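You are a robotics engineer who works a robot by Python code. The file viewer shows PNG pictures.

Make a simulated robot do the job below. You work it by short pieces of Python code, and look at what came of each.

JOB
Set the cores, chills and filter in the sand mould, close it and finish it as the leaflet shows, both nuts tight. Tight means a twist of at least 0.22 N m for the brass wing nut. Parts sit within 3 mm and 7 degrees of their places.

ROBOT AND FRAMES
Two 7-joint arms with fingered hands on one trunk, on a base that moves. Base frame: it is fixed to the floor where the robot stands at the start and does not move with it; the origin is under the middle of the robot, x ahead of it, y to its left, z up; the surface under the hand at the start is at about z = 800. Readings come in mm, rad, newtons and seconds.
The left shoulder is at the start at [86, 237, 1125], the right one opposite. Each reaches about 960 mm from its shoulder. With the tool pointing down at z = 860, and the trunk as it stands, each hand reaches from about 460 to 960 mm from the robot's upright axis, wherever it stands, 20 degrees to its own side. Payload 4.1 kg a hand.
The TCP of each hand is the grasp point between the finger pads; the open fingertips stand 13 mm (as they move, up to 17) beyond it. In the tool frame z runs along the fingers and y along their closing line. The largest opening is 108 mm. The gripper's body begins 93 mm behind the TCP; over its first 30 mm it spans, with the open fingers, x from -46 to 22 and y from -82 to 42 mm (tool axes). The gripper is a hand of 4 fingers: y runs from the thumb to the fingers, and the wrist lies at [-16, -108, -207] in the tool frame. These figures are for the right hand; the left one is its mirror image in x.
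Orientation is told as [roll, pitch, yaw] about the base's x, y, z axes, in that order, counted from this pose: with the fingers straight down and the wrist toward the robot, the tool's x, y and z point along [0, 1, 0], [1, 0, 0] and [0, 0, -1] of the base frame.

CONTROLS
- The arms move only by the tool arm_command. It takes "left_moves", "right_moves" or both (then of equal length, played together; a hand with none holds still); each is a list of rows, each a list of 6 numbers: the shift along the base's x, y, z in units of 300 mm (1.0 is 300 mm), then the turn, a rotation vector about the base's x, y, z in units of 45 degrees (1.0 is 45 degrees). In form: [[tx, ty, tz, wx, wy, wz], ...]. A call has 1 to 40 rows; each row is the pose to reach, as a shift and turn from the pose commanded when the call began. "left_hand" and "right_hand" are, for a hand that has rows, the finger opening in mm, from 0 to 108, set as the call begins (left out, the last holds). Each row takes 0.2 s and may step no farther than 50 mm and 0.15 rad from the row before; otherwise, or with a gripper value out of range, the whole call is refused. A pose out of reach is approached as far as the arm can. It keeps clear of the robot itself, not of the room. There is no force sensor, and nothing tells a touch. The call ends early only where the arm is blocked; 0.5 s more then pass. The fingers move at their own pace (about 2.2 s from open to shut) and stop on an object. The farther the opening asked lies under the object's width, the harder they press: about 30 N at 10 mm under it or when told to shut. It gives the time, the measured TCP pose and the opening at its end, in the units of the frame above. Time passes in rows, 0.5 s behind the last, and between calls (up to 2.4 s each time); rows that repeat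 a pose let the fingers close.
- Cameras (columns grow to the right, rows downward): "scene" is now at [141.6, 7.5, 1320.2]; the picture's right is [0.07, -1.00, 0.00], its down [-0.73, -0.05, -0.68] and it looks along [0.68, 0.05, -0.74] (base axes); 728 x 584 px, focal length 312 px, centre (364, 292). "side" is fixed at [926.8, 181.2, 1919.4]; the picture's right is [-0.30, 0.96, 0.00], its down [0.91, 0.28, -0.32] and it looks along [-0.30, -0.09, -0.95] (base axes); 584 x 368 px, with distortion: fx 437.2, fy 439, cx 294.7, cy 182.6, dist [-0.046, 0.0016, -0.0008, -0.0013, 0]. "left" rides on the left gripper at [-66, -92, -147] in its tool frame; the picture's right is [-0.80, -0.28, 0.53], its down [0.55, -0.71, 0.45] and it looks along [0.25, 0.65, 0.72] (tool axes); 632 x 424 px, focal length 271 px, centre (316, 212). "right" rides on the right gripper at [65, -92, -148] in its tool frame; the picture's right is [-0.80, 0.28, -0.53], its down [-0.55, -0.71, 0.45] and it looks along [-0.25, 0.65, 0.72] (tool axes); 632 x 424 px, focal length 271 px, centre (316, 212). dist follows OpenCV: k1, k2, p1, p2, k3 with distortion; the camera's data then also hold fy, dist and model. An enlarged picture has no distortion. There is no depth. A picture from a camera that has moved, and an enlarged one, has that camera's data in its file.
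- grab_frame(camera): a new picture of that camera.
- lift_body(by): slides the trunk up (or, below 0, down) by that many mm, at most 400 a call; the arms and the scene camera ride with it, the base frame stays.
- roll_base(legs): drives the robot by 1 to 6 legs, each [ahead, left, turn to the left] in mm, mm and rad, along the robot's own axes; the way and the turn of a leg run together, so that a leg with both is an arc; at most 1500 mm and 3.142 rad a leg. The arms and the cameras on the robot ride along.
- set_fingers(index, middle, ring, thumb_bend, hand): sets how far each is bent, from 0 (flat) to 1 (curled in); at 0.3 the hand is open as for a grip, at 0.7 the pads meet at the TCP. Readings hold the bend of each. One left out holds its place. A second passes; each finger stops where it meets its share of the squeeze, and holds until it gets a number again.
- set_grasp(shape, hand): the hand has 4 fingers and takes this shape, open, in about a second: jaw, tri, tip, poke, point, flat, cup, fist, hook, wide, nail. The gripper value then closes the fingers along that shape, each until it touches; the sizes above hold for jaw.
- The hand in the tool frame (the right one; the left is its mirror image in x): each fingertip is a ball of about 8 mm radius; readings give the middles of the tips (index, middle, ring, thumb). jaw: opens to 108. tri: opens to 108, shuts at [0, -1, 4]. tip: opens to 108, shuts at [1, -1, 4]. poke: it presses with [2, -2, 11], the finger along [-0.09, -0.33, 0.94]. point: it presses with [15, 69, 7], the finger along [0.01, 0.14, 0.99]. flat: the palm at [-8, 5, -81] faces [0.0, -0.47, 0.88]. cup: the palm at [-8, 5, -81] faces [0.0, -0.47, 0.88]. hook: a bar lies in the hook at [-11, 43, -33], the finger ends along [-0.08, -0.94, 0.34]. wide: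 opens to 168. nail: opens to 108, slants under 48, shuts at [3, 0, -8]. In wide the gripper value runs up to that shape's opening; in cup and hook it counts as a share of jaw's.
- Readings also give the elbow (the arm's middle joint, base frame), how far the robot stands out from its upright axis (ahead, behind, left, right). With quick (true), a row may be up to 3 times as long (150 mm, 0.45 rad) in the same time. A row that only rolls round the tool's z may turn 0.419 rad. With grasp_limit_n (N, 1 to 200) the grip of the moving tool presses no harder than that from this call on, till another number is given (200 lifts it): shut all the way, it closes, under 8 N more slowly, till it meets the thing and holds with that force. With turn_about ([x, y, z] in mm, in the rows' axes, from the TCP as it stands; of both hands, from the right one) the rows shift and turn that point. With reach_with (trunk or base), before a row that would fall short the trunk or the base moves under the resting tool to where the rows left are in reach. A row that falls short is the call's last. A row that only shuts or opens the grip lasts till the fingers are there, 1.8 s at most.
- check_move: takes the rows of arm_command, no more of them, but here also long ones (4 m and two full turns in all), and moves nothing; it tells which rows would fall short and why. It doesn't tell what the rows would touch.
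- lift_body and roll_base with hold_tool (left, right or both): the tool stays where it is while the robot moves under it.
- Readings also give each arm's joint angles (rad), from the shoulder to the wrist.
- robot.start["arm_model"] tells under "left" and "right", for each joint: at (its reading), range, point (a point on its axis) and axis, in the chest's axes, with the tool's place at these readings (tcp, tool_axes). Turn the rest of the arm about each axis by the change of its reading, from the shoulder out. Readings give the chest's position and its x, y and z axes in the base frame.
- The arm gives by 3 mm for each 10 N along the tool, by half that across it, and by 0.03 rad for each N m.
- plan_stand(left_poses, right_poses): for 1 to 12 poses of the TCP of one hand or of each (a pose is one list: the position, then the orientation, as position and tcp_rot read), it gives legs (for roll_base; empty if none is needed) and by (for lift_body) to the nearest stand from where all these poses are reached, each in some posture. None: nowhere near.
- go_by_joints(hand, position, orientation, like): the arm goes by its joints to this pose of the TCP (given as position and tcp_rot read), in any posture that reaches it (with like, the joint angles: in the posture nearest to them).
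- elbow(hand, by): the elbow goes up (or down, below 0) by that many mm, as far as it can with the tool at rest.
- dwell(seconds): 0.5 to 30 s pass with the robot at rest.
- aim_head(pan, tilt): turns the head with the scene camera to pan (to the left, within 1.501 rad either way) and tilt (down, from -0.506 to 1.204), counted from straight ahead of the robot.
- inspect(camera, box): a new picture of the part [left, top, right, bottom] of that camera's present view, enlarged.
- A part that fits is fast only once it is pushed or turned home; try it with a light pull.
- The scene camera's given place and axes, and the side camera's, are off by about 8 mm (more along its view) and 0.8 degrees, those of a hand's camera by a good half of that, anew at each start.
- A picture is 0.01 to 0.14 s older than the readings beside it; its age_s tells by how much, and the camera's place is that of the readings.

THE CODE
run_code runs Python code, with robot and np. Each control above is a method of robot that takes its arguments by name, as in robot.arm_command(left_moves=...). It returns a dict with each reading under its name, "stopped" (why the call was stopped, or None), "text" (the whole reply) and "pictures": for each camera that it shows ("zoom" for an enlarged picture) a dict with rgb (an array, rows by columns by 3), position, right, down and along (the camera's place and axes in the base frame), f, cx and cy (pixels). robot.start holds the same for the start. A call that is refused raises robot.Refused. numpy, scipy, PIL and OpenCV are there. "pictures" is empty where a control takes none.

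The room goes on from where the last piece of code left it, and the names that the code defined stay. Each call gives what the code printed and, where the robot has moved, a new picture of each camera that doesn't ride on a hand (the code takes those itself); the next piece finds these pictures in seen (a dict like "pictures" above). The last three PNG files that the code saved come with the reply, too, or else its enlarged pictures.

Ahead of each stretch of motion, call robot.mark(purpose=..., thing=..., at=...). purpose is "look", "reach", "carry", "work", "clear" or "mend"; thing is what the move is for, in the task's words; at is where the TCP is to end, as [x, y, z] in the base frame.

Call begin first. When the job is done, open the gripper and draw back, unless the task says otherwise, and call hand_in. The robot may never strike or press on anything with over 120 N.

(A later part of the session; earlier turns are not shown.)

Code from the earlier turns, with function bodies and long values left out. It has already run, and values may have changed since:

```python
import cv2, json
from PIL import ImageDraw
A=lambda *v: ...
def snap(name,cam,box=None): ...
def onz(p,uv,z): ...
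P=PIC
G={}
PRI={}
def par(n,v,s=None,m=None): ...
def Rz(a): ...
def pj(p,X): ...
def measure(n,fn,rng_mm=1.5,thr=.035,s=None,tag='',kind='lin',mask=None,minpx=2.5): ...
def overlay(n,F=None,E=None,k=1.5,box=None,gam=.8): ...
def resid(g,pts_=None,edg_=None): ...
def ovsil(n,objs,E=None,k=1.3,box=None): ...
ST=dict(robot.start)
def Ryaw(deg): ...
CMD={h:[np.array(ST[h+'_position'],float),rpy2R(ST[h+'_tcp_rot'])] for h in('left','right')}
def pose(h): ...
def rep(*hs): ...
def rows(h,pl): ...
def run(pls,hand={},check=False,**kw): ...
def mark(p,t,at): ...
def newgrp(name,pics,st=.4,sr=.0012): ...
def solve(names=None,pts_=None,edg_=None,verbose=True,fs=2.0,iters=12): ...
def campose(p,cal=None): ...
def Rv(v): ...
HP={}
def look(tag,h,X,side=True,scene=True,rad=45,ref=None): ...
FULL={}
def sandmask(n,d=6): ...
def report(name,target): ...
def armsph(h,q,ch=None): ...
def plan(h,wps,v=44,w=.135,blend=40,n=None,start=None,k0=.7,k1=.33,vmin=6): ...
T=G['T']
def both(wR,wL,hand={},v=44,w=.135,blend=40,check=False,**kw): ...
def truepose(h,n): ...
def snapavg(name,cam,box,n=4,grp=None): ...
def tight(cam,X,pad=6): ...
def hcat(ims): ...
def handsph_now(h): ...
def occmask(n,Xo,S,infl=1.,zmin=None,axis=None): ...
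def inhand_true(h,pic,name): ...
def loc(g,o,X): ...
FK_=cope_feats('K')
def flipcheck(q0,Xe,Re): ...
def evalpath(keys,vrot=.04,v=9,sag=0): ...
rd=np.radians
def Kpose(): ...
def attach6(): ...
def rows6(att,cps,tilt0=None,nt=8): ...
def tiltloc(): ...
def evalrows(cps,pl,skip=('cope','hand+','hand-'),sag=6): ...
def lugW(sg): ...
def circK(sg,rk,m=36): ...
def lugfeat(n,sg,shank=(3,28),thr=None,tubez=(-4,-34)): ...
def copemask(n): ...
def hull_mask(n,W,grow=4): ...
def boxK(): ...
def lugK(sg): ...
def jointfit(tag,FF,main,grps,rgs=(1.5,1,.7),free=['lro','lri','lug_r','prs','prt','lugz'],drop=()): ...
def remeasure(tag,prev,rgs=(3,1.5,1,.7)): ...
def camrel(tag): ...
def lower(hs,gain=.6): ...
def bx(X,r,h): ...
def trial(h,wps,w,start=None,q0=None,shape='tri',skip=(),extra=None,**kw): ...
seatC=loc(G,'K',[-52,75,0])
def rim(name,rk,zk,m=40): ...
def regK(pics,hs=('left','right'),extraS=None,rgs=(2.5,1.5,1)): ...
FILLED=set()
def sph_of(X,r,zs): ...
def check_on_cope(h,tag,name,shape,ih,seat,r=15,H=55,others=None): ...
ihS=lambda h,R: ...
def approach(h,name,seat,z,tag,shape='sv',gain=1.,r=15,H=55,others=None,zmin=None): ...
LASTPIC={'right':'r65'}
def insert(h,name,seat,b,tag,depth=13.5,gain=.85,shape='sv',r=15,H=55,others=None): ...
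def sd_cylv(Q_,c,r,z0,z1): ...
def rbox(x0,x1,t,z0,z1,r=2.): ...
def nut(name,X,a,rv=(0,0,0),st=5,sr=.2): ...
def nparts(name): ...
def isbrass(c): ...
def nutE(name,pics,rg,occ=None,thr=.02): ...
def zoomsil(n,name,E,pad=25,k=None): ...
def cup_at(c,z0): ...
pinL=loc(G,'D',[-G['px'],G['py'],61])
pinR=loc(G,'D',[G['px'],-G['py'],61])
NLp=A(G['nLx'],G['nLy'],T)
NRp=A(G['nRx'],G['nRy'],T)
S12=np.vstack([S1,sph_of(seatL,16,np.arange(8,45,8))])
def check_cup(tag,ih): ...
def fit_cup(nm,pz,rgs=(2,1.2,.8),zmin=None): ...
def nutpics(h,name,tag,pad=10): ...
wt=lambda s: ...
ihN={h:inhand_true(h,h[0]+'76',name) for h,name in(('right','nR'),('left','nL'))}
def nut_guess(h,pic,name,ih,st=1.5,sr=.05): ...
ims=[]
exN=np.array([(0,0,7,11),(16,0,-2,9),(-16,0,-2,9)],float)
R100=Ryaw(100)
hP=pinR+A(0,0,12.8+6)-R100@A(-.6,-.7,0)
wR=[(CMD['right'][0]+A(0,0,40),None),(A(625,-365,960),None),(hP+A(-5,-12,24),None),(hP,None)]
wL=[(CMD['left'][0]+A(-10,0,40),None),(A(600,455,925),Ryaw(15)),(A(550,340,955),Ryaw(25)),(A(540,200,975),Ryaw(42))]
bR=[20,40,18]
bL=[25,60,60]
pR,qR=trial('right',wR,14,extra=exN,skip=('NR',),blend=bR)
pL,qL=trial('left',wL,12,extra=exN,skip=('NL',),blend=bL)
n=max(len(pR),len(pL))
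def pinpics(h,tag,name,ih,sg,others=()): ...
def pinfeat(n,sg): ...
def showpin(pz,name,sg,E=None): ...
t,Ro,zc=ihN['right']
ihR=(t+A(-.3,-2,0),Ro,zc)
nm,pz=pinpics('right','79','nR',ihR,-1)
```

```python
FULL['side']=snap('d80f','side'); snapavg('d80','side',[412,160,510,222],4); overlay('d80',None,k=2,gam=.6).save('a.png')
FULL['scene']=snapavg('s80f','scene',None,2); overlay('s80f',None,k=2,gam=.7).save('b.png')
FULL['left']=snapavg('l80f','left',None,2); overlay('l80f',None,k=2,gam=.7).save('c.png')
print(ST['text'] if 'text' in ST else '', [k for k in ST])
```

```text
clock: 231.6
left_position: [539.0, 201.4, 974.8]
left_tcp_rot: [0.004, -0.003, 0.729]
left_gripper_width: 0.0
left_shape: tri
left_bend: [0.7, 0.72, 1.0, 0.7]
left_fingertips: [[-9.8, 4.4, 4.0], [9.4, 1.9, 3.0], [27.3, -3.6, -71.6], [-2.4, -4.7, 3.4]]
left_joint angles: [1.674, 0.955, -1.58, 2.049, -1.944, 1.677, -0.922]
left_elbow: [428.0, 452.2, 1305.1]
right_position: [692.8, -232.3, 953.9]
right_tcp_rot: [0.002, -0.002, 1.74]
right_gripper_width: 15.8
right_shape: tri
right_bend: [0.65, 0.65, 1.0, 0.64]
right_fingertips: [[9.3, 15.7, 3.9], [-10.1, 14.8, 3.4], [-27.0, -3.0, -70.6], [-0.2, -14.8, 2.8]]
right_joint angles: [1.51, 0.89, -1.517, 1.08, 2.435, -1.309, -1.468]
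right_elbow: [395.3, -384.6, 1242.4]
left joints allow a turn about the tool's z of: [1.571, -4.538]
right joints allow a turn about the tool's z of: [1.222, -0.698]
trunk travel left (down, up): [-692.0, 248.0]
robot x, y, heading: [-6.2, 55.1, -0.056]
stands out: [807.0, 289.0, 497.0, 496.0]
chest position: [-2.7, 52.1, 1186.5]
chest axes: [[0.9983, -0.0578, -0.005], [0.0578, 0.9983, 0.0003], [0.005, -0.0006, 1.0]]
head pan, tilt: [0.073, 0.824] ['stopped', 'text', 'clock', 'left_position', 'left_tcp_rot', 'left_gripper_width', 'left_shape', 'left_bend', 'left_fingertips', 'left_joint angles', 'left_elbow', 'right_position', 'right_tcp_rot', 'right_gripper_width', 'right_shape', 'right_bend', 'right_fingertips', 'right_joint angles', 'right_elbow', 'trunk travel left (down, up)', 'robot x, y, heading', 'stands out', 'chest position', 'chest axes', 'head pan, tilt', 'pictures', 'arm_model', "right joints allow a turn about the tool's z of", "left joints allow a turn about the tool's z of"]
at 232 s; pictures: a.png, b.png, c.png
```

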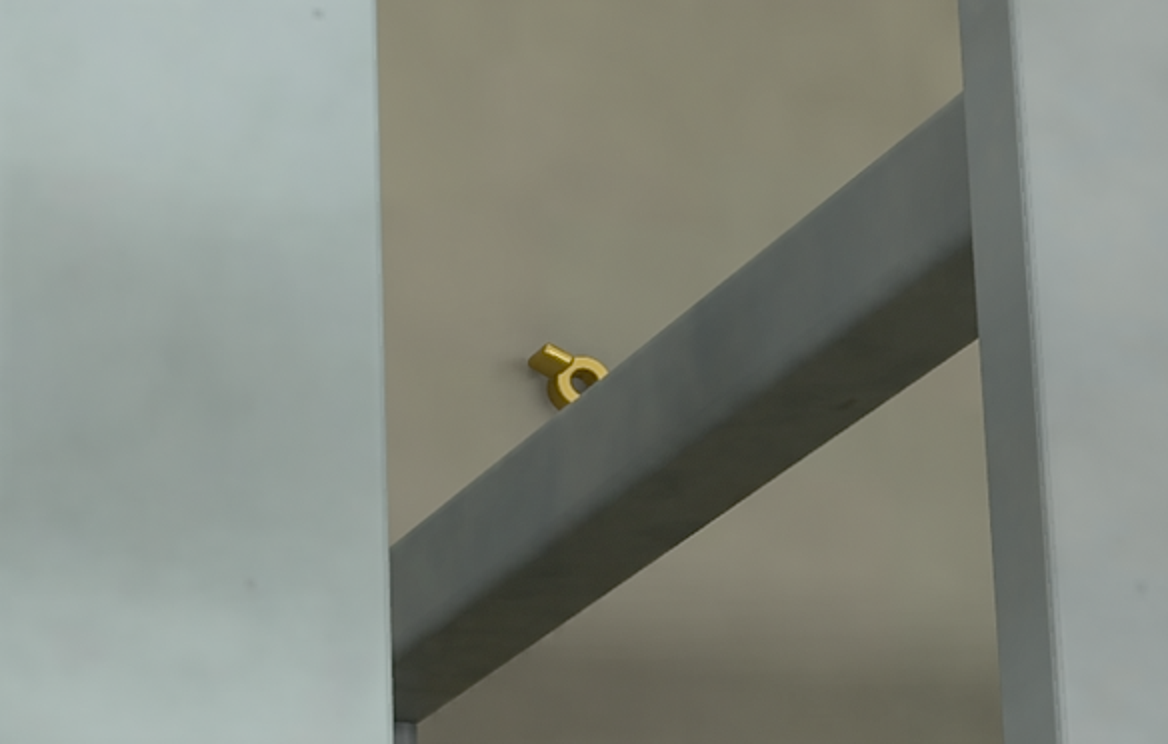

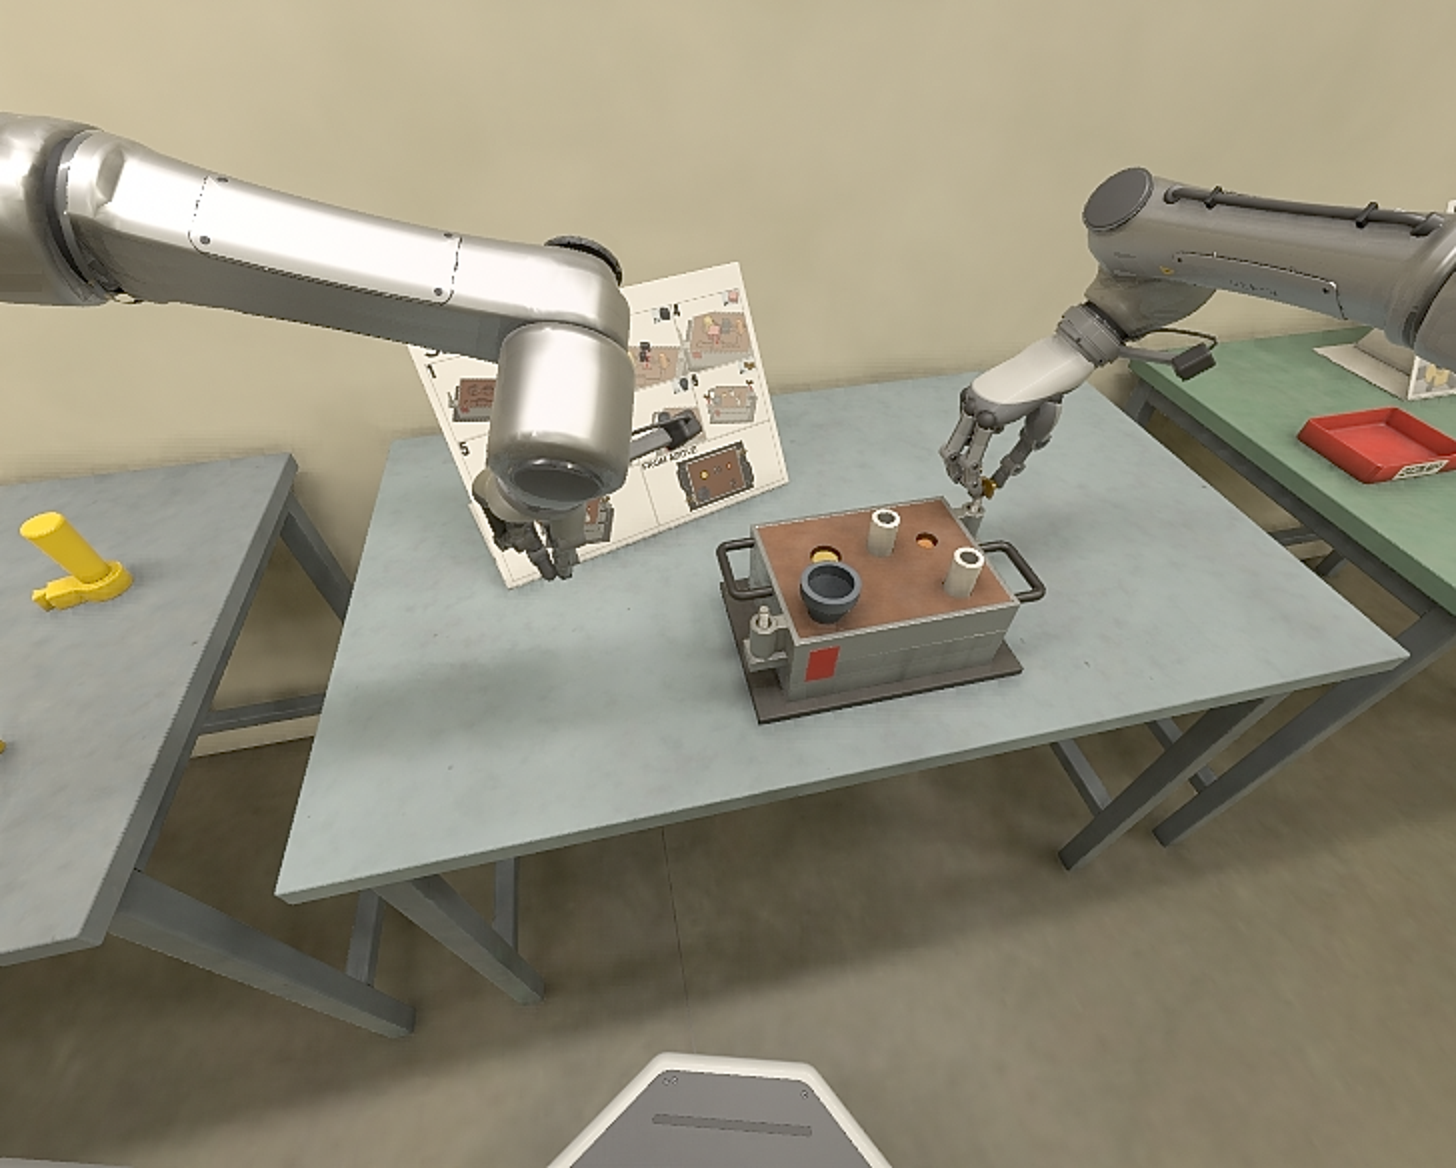

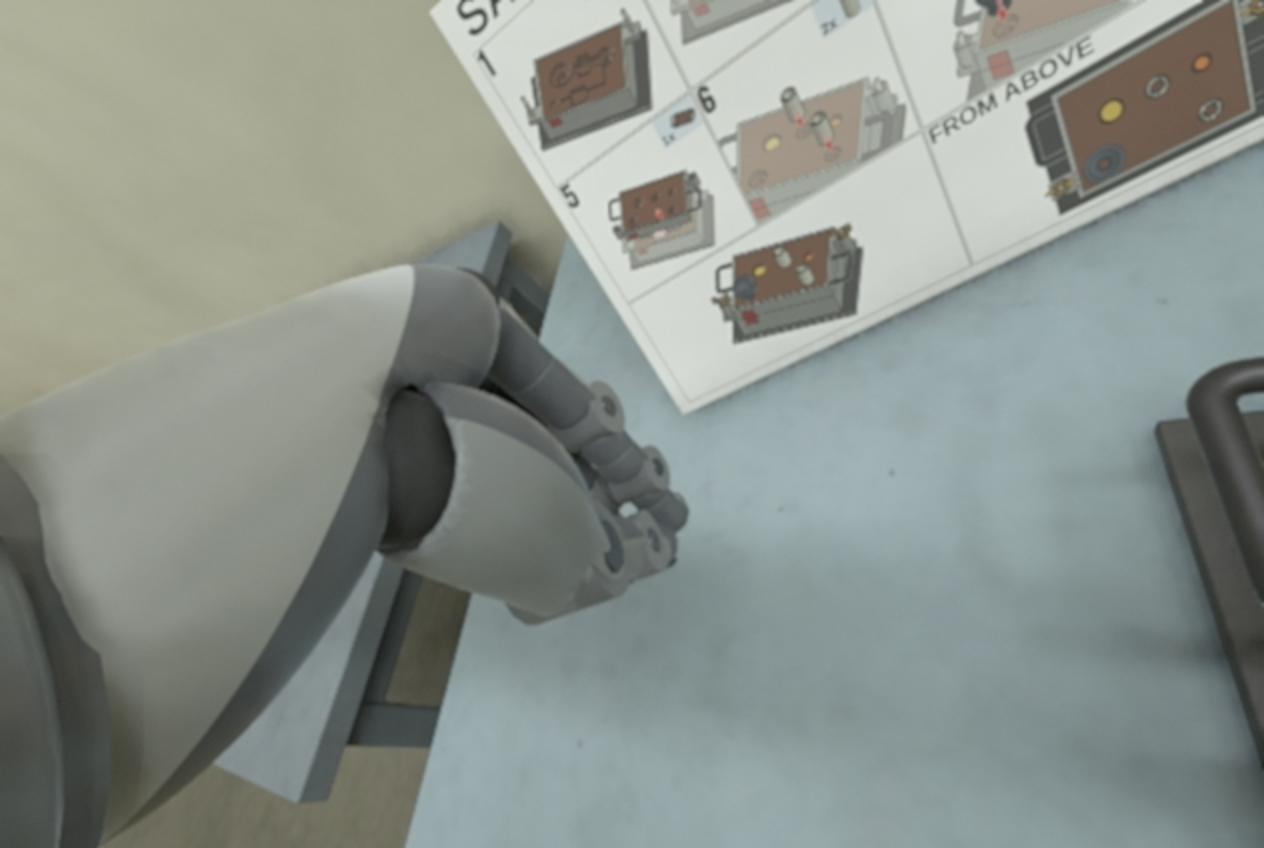

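```python
print(onz(P['d80'],A(583,378)/2,12.))
def fit_nut(h,name,nm,pz,sg,rgs=(1.2,.8,.6),extra_pts=[],pinparts=('lo','li','lt','pt'),freeg=True):
    S=handsph_now(h); pin=pinR if sg<0 else pinL; gr=[f"{P[n]['grp']}:{i}" for n in pz[:2] for i in range(6)] if freeg else []
    Sall=np.vstack([handsph_now('left'),handsph_now('right'),armsph(h,A(*ST[h+'_joint angles'])),S12,sph_of(seatC,30,[10,20,30])])
    for rg in rgs:
        occ={n:occmask(n,HP[name](G)[0]-A(0,0,6),S,infl=-1.5) for n in pz}; E=nutE(name,pz,rg,occ)
        for n in pz:
            if P[n]['cam']=='side': continue
            ms=[hull_mask(n,f(G),4) for f in nparts(name)]; oc=occmask(n,pin-A(0,0,25),S,infl=0); mp=hull_mask(n,np.array([pin+A(5*np.cos(t),5*np.sin(t),z) for t in np.arange(0,6.3,.5) for z in(0,-19)]),3)
            E+=[e for t,f in pinfeat(n,sg).items() if t[:2] in pinparts and t!='ptop' for e in [measure(n,f,rng_mm=min(rg,.7),tag=t,thr=.02,mask=lambda u,t=t:all(m(u) for m in ms) and oc(u) and (t[0]=='p' or mp(u)))] if e]
            m=n[:-1]; oc=occmask(m,loc(G,'K',[0,0,-20]),Sall if P[m]['cam']=='scene' else np.vstack([S,S12,sph_of(seatC,30,[10,20,30])])); sm=sandmask(m); ms=[hull_mask(m,f(G),4) for f in nparts(name)]
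            E+=[e for t,f in FK_.items() if t[:3]!='lug' and t not in FILLED for e in [measure(m,f,rng_mm=1.5*rg,tag=t,mask=lambda u:oc(u) and sm(u) and all(k(u) for k in ms))] if e]
        sd=solve(nm+gr,extra_pts,E,verbose=False)
    r=resid(G,[],E); print(len(r),np.median(abs(r)).round(2),[(e['pic'],len(e['uv'])) for e in E if e.get('sup')],[round(float(sd[k]),3) for k in nm])
    showpin(pz,name,sg,E); return report(name,pin)
b=fit_nut('right','nR',nm,pz,-1); print(inhand_true('right','r79','nR'))
pl=[(pinR+A(0,0,8),Ryaw(y)) for y in range(80,-101,-20)]
print(robot.check_move(right_moves=rows('right',pl))['text'][:600])
```

```text
[116.629 753.145  12.   ]
278 0.24 [('r79z', 7), ('r79z', 13), ('s79z', 4), ('s79z', 24)] [0.151, 0.239, 0.174, 0.015, 0.01, 0.014]
bottom-target [ 2.29 -0.3   5.26] tilt° [-1.27  0.13] yaw-Da° -3.6
(array([-1.293, -1.509, 13.271]), array([[-1.   , -0.015, -0.003],
       [-0.015,  1.   ,  0.024],
       [ 0.002,  0.024, -1.   ]]), 0)
right hand would fall short: row 10 (row 10: joint 6 at its end (1 is at the shoulder); short by 1.0 mm and 1.99 rad; another posture of the arm reaches the last pose; with reach_with the robot looks for a place from which the rows are in reach)
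right fingertips at the last pose, as now bent (base frame): [[698.0, -249.0, 938.0], [680.0, -246.0, 938.0], [666.0, -224.0, 1013.0], [695.0, -218.0, 939.0]]
at 232 s; pictures: scene, side, a.png, b.png
```

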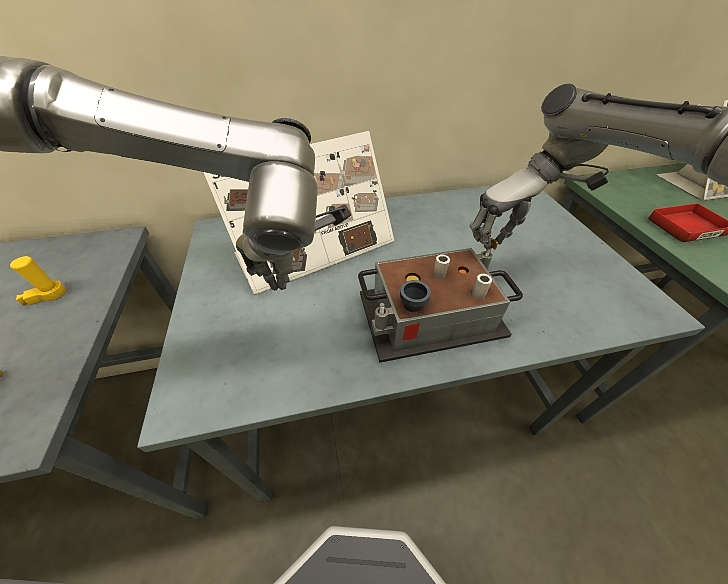

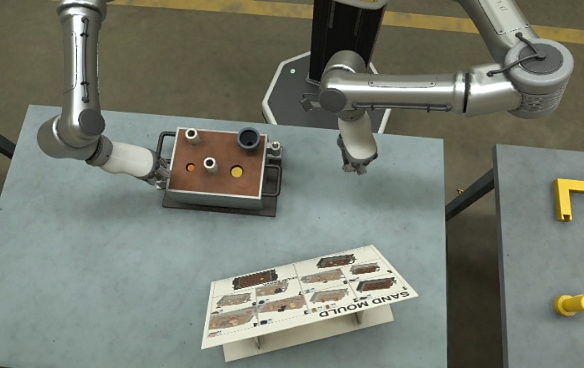

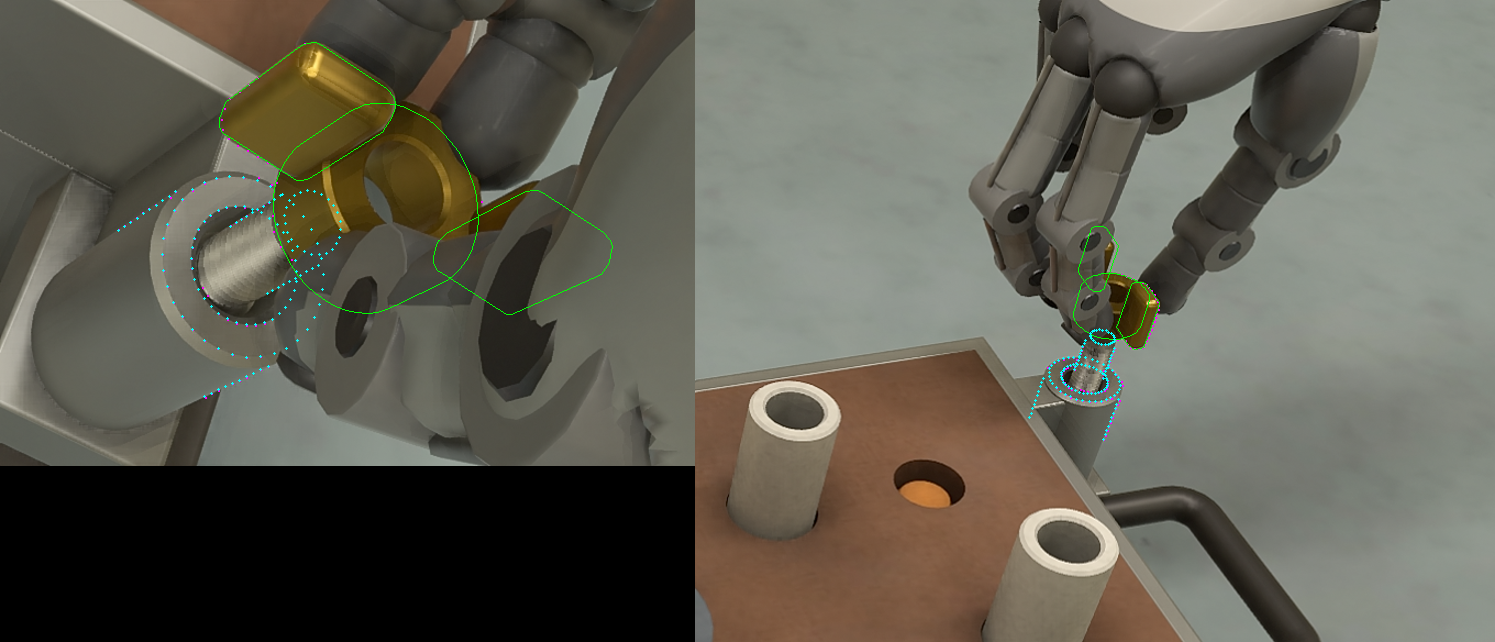

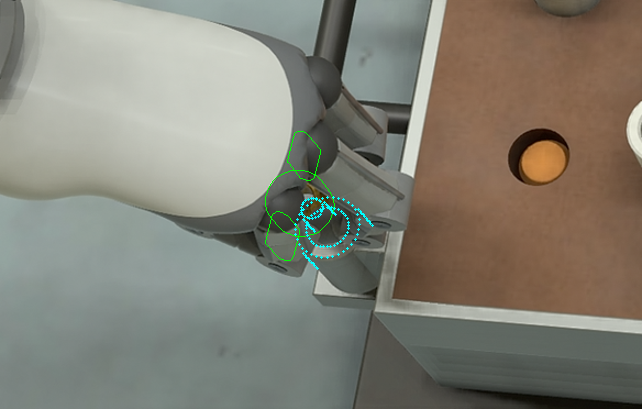

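```python
for k,v in dict(nhT=6.1,nhC=5.3,noT=10.1,nch=.8).items(): par(k,v,.4)
def nrings(name): return {'hT':rim(name,'nhT','nh'),'hC':rim(name,'nhC',lambda g:g['nh']-g['nch']),'hB':rim(name,'nhC','nch'),'oT':rim(name,'noT','nh')}
def ringE(name,n,rg,occ,thr=.018):
    E=[]; ms=[hull_mask(n,f(G),4) for f in nparts(name)[1:]]; F=nrings(name); c,_=campose(P[n]); X,R,_=HP[name](G); v=R.T@(c-X); v=v[:2]/np.linalg.norm(v[:2]); th=np.linspace(0,2*np.pi,40,endpoint=False); cs=np.cos(th)*v[0]+np.sin(th)*v[1]
    qT=pj(P[n],F['hC'](G)).astype(np.float32); hl=cv2.convexHull(qT)
    for t,f in F.items():
        q=pj(P[n],f(G)); ok={'hT':cs<.2,'hC':cs<-.1,'hB':np.array([cv2.pointPolygonTest(hl,(float(a),float(b)),True)>4 for a,b in q]),'oT':cs>.2}[t]
        e=measure(n,f,rng_mm=rg if t=='hB' else min(rg,.4),thr=thr,tag=t,minpx=2.,mask=lambda u:ok[np.linalg.norm(q-u,axis=1).argmin()] and all(m(u) for m in ms) and occ(u))
        if e: E.append(e)
    return E
keep={k:G[k] for k in nm}; keepP={k:PRI[k] for k in nm}
nut('n0',A(603.54,-401.8,T),rd(9.86)); nut('n1',A(730.46,484.37,T),rd(85.3))
for it in range(3):
    E=ringE('n0','r76',.6,lambda u:True)+ringE('n0','r75',.6,lambda u:True)+ringE('n1','l76',.6,lambda u:True)+ringE('n1','l75',.6,lambda u:True); solve(['nhT','nhC','noT','nch'],[],E)
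print({k:round(G[k],2) for k in['nhT','nhC','noT','nch']})
hcat([overlay('r76',nrings('n0'),E,k=2,box=(120,80,520,380)),overlay('r79z',nrings('nR'),None,k=2,box=(160,10,560,310))]).save('a.png')
```

```text
it 1 n 212 rms 0.2 med 0.13
it 0 n 211 rms 0.2 med 0.13
it 0 n 211 rms 0.2 med 0.13
{'nhT': 6.01, 'nhC': 5.46, 'noT': 10.3, 'nch': 0.73}
at 232 s; pictures: a.png
```

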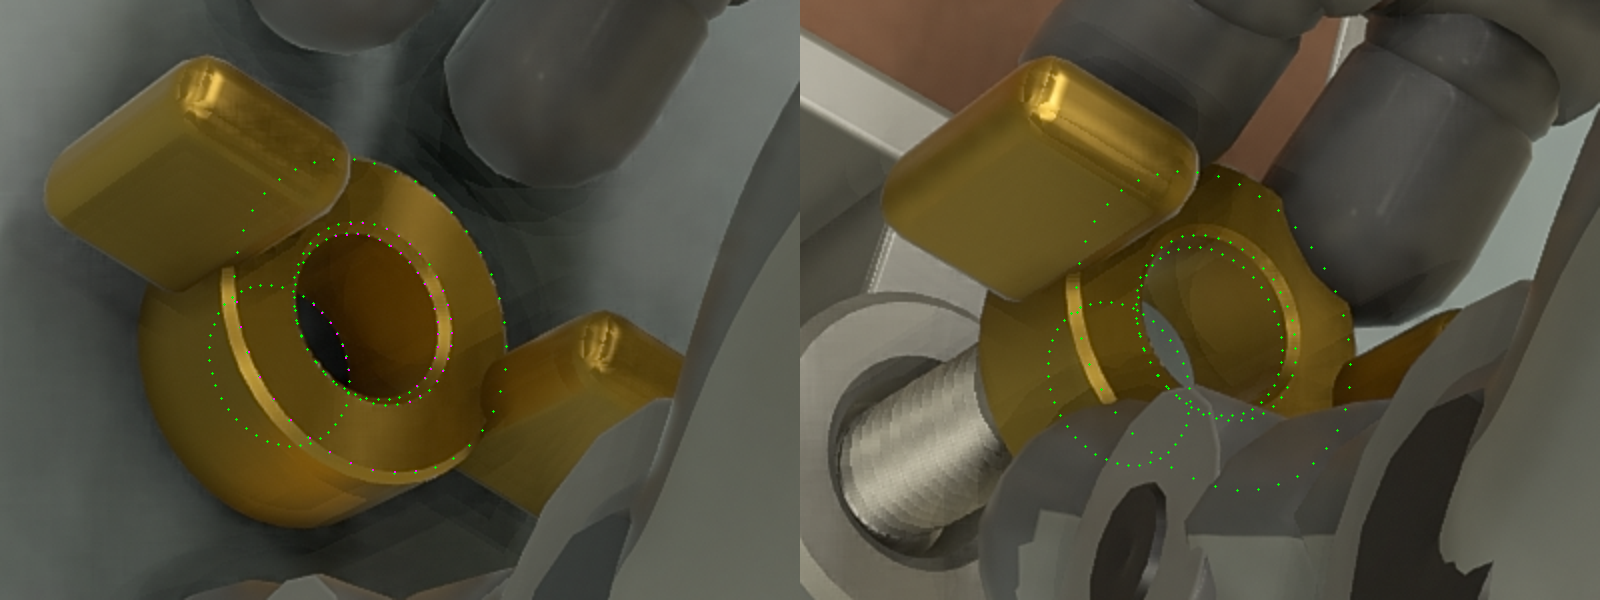

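```python
def isbrass(c): c=np.asarray(c,float); return c[0]-c[2]>.5*c[0]+2 and c[1]>.45*c[0] and (c[0]-c[2]>.66*c[0] or c[1]>.72*c[0])
_nutE=nutE
def nutE2(name,pics,rg,occ=None,thr=.02):
    E=_nutE(name,pics,rg,occ,thr)
    for n in pics:
        if P[n]['cam'] in('left','right'): E+=ringE(name,n,rg,occ[n] if occ else (lambda u:True))
    return E
nutE=nutE2
def fit_nut2(h,name,nm,pz,sg,**kw):
    b=fit_nut(h,name,nm,pz,sg,**kw); return b
b=fit_nut('right','nR',nm,pz,-1,rgs=(.9,.7,.5,.5)); print(inhand_true('right','r79','nR'))
overlay('r79z',nrings('nR'),None,k=2,box=(160,10,560,310)).save('b.png')
```

```text
322 0.28 [('r79z', 7), ('r79z', 18), ('s79z', 5), ('s79z', 24)] [0.13, 0.155, 0.134, 0.009, 0.006, 0.008]
bottom-target [2.51 0.06 5.36] tilt° [ 0.85 -0.86] yaw-Da° -3.74
(array([-1.533, -1.238, 13.167]), array([[-1.   , -0.017,  0.021],
       [-0.017,  1.   , -0.01 ],
       [-0.021, -0.011, -1.   ]]), 0)
at 232 s; pictures: a.png, b.png
```

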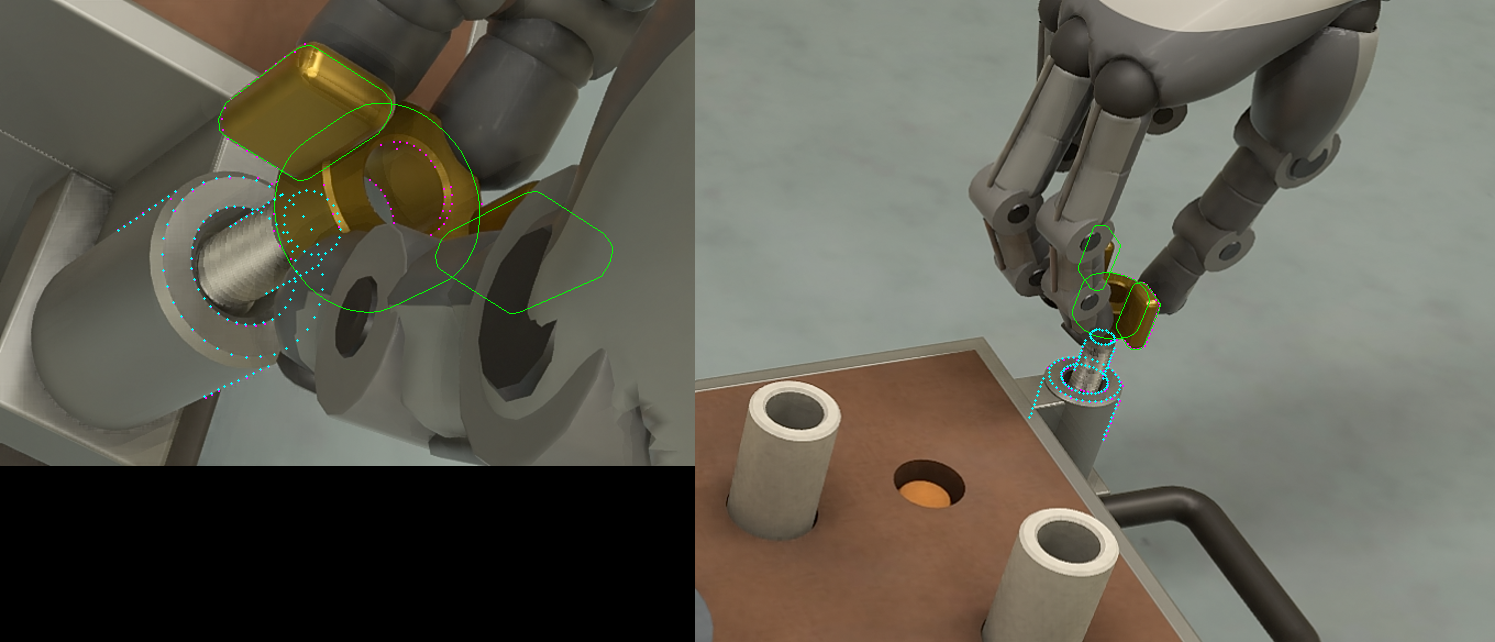

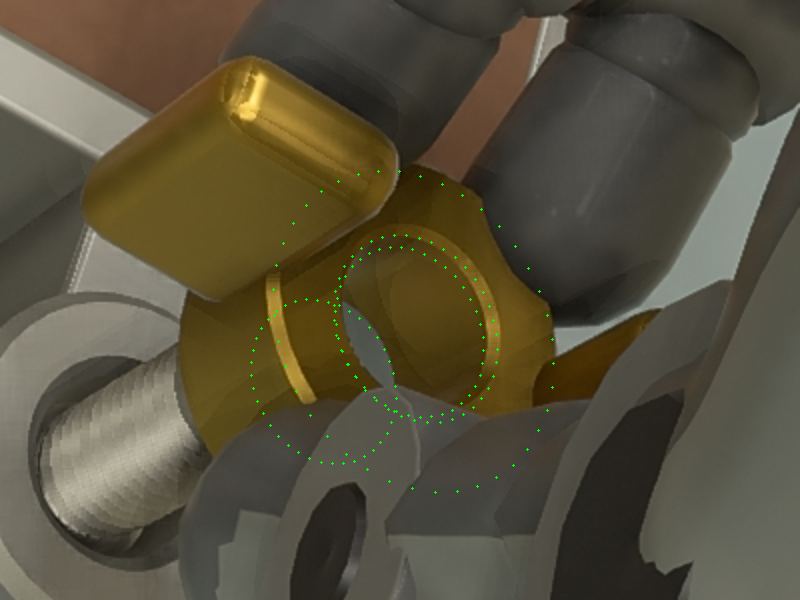

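```python
G['nRa']+=rd(-0.0)
ih=inhand_true('right','r79','nR'); X0,R0=CMD['right']; d=pinR+A(0,0,1.6)-b
run({'right':[(X0+A(d[0]*.85,d[1]*.85,d[2]*.4),R0),(X0+A(d[0]*.85,d[1]*.85,d[2]),R0)]}); rep('right')
nm,pz=pinpics('right','81','nR',ih,-1); b=fit_nut('right','nR',nm,pz,-1,rgs=(1.5,1,.7,.5)); print(inhand_true('right','r81','nR'))
```

```text
t=232.5 right pos [ 689.  -233.9  950.1] rpy° [ 0.17 -0.11 99.69] err [ 1.045 -3.085  0.37 ] [ 0.08  0.19 -0.31] w 14.6 
   q [1.504, 0.899, -1.518, 1.101, 2.431, -1.297, -1.464] tips [[9.1, 13.9, 4.5], [-10.1, 14.8, 3.4], [-27.0, -3.0, -70.6], [0.4, -16.1, 2.9]] chest [-2.7, 52.0, 1186.5]
r81 reg 125 0.19 [ 0.93 -0.8   0.88] [ 0.12  0.08 -0.02]
s81 reg 81 0.41 [-0.04  0.04 -0.19] [-0.02  0.   -0.03]
d81 reg 42 0.24 [ 0.04 -0.01  0.04] [-0.    0.01 -0.  ]
284 0.26 [('r81z', 6), ('r81z', 17), ('s81z', 4), ('s81z', 24)] [0.122, 0.165, 0.166, 0.01, 0.008, 0.009]
bottom-target [-0.55 -0.04  1.78] tilt° [ 1.3  -0.92] yaw-Da° -4.21
(array([-1.039,  0.476, 14.25 ]), array([[-0.999, -0.027,  0.023],
       [-0.027,  1.   , -0.016],
       [-0.022, -0.017, -1.   ]]), 0)
at 233 s; pictures: scene, side, a.png, b.png
```

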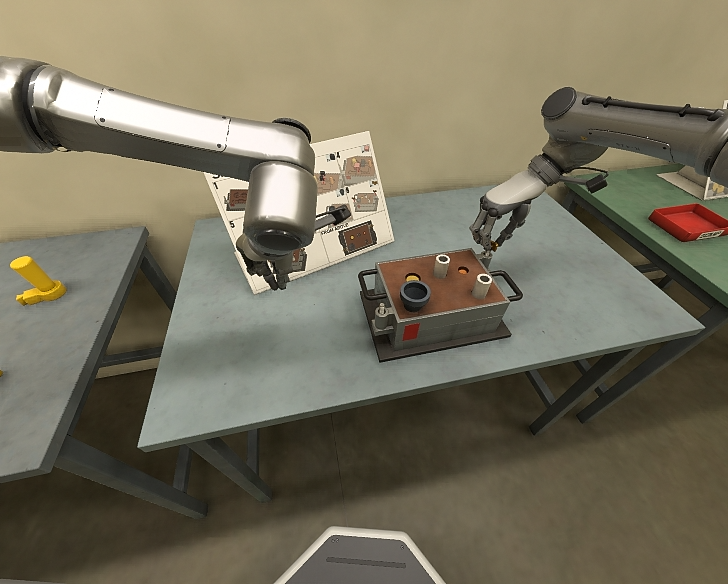

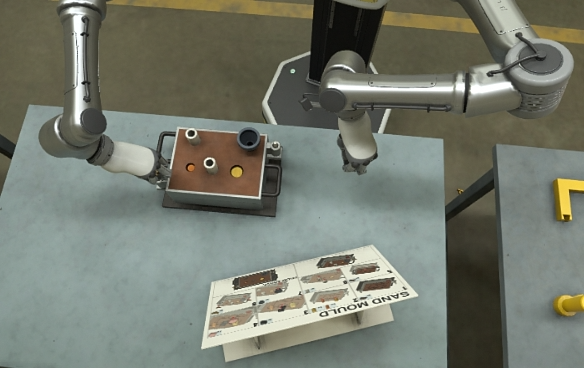

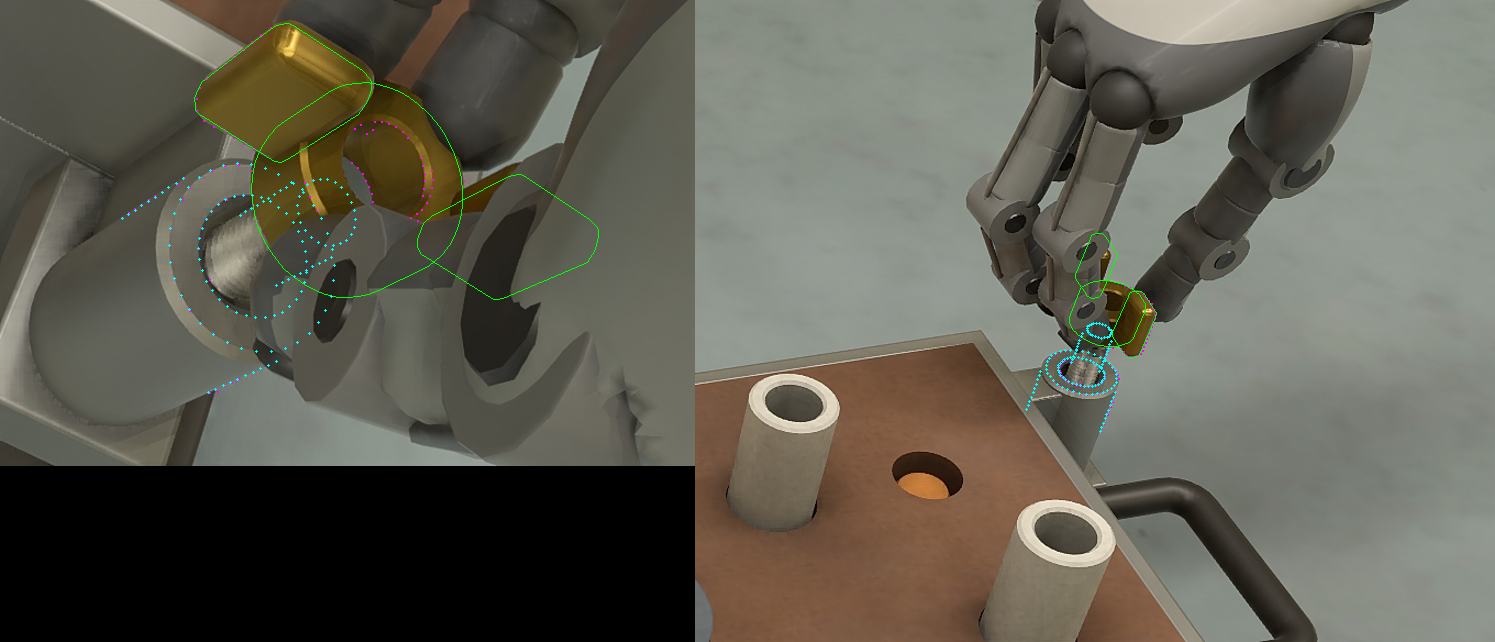

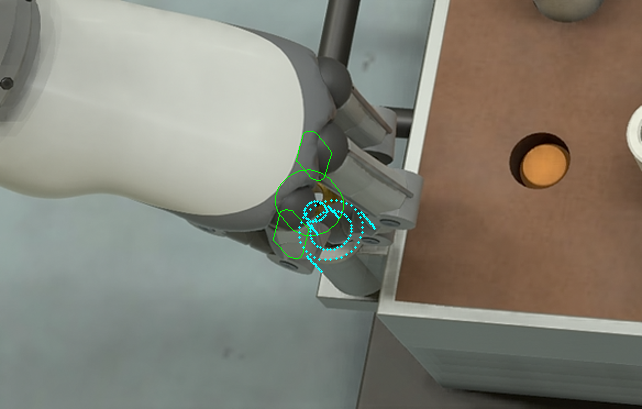

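```python
ih=inhand_true('right','r81','nR'); X0,R0=CMD['right']; d=pinR-b
run({'right':[(X0+A(d[0]*.6,d[1]*.6,d[2]-z),R0) for z in(-.3,1.5,3.3,5)]}); rep('right')
nm,pz=pinpics('right','82','nR',ih,-1); b=fit_nut('right','nR',nm,pz,-1,rgs=(2,1.5,1,.7,.5)); print(inhand_true('right','r82','nR'))
```

```text
t=233.8 right pos [ 690.3 -233.6  942.4] rpy° [ 0.17 -0.11 99.69] err [ 2.014 -2.811 -0.555] [ 0.08  0.19 -0.31] w 14.5 
   q [1.492, 0.892, -1.515, 1.093, 2.424, -1.292, -1.47] tips [[9.1, 13.9, 4.5], [-10.1, 14.8, 3.4], [-27.0, -3.0, -70.6], [0.4, -16.1, 2.9]] chest [-2.8, 52.0, 1186.5]
r82 reg 126 0.17 [ 0.42 -1.    0.83] [0.07 0.04 0.05]
s82 reg 82 0.4 [-0.01  0.05 -0.16] [-0.02  0.01 -0.04]
d82 reg 42 0.21 [ 0.04 -0.01  0.04] [-0.    0.01 -0.  ]
253 0.28 [('r82z', 5), ('r82z', 15), ('s82z', 4), ('s82z', 22)] [0.156, 0.189, 0.158, 0.01, 0.008, 0.011]
bottom-target [-0.03 -0.51 -5.14] tilt° [-3.96  1.47] yaw-Da° -3.47
(array([-0.748,  0.236, 13.367]), array([[-0.999, -0.012, -0.033],
       [-0.014,  0.998,  0.067],
       [ 0.033,  0.067, -0.997]]), 0)
at 234 s; pictures: scene, side, a.png, b.png
```

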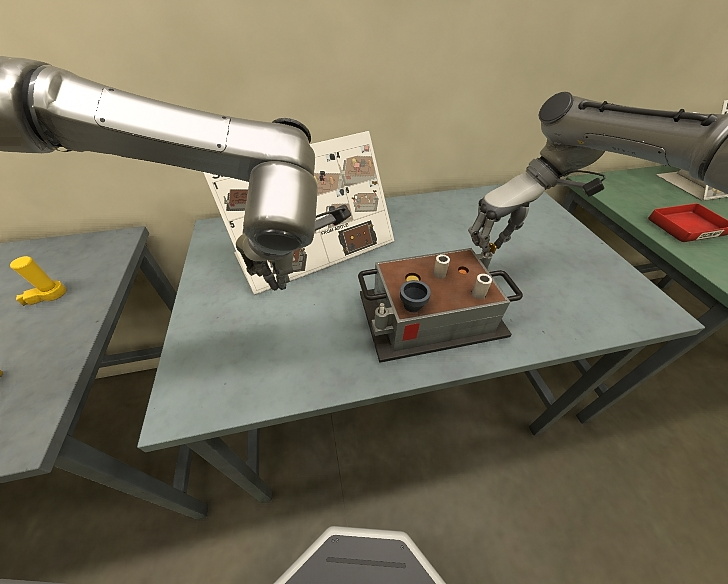

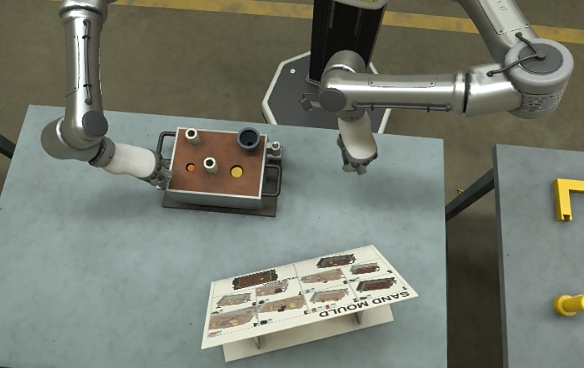

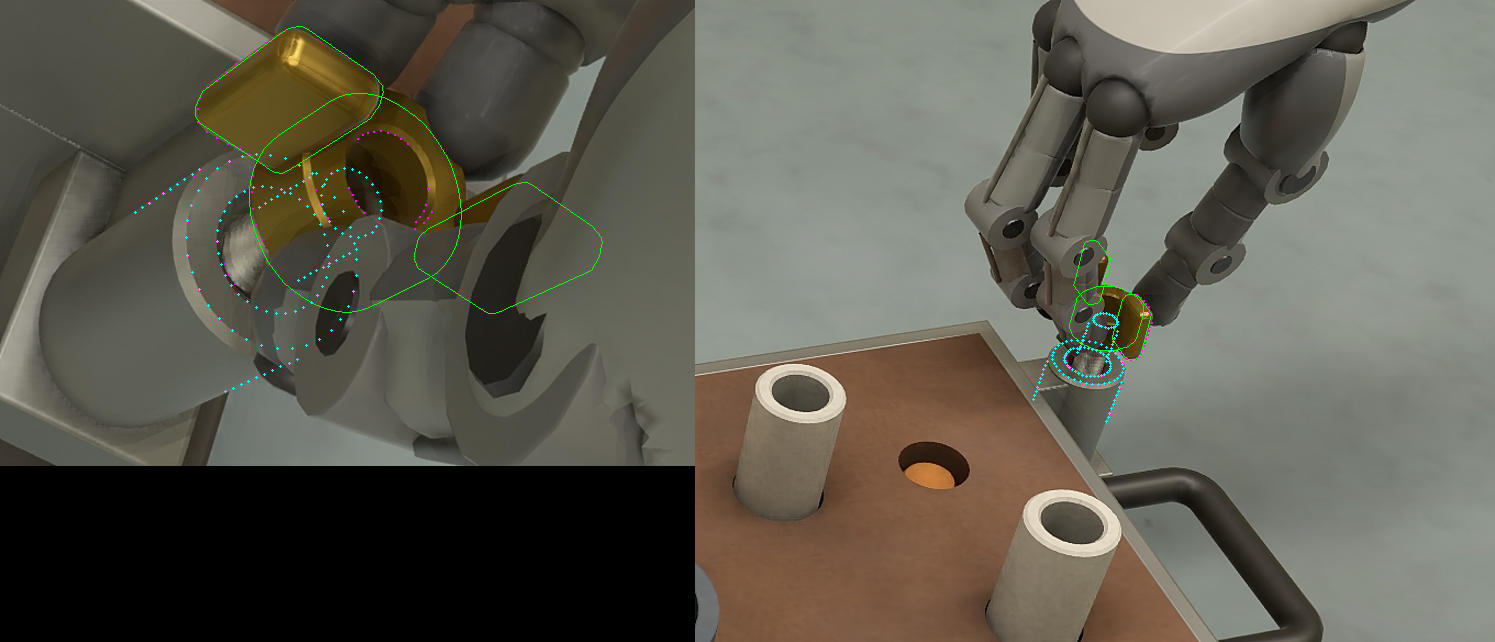

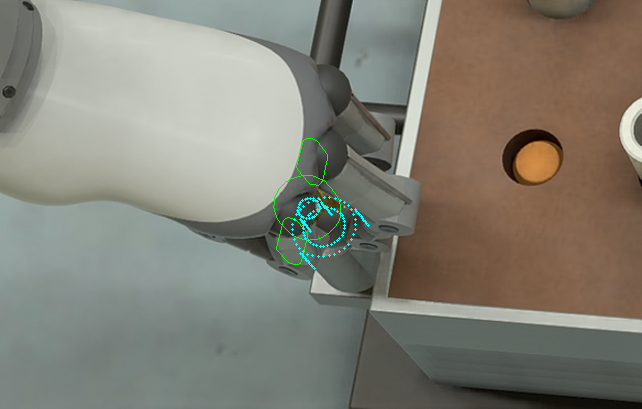

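```python
_nr=nrings
def ringE(name,n,rg,occ,thr=.018,use=('hT','hC','oT')):
    E=[]; ms=[hull_mask(n,f(G),4) for f in nparts(name)[1:]]; F=nrings(name); c,_=campose(P[n]); X,R,_=HP[name](G); v=R.T@(c-X); v=v[:2]/np.linalg.norm(v[:2]); th=np.linspace(0,2*np.pi,40,endpoint=False); cs=np.cos(th)*v[0]+np.sin(th)*v[1]
    for t in use:
        f=F[t]; q=pj(P[n],f(G)); ok={'hT':cs<.2,'hC':cs<-.1,'oT':cs>.2}[t]
        e=measure(n,f,rng_mm=min(rg,.4),thr=thr,tag=t,minpx=2.,mask=lambda u:ok[np.linalg.norm(q-u,axis=1).argmin()] and all(m(u) for m in ms) and occ(u))
        if e: E.append(e)
    return E
ih=(A(-1.,0,13.4),pose('right')[1].T@Rz(G['Da']+rd(-2.5)),0)
snapavg('r82h','right',[255,215,360,286],3)
X0,R0=CMD['right']; run({'right':[(X0-A(0,0,z),R0) for z in(2,4)]}); rep('right')
snapavg('r83h','right',[255,215,360,286],3)
nm,pz=pinpics('right','83','nR',ih,-1)
for k in 'uv': PRI['nR'+k]=(0,.01)
b=fit_nut('right','nR',nm,pz,-1,rgs=(2,1.5,1,.7,.5)); print(inhand_true('right','r83','nR')[0],truepose('right','r83')[0]-CMD['right'][0],truepose('right','r83')[0]-pinR)
hcat([overlay(n,None,k=1.2) for n in('r82h','r83h')]).save('b.png')
```

```text
t=234.7 right pos [ 689.8 -233.1  939.4] rpy° [ 0.11 -0.11 99.69] err [ 1.514 -2.311  0.445] [ 0.09  0.13 -0.31] w 15.0 
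   q [1.487, 0.89, -1.513, 1.093, 2.423, -1.288, -1.471] tips [[9.1, 13.9, 4.5], [-10.1, 14.8, 3.4], [-27.0, -3.0, -70.6], [0.4, -16.1, 2.9]] chest [-2.8, 52.0, 1186.5]
r83 reg 123 0.17 [-0.27  0.31  0.1 ] [0.07 0.08 0.03]
s83 reg 81 0.37 [-0.05  0.01 -0.22] [-0.02  0.01 -0.03]
d83 reg 42 0.22 [ 0.03 -0.01  0.04] [-0.    0.01 -0.  ]
224 0.26 [('r83z', 16), ('s83z', 5), ('s83z', 14)] [0.134, 0.194, 0.165, 0.009, 0.008, 0.01]
bottom-target [ 0.15 -0.67 -8.84] tilt° [-0.01  0.61] yaw-Da° -5.56
[-1.179  0.943 13.606] [ 1.702 -2.396  0.496] [-0.817 -1.833  4.761]
at 235 s; pictures: scene, side, a.png, b.png
```

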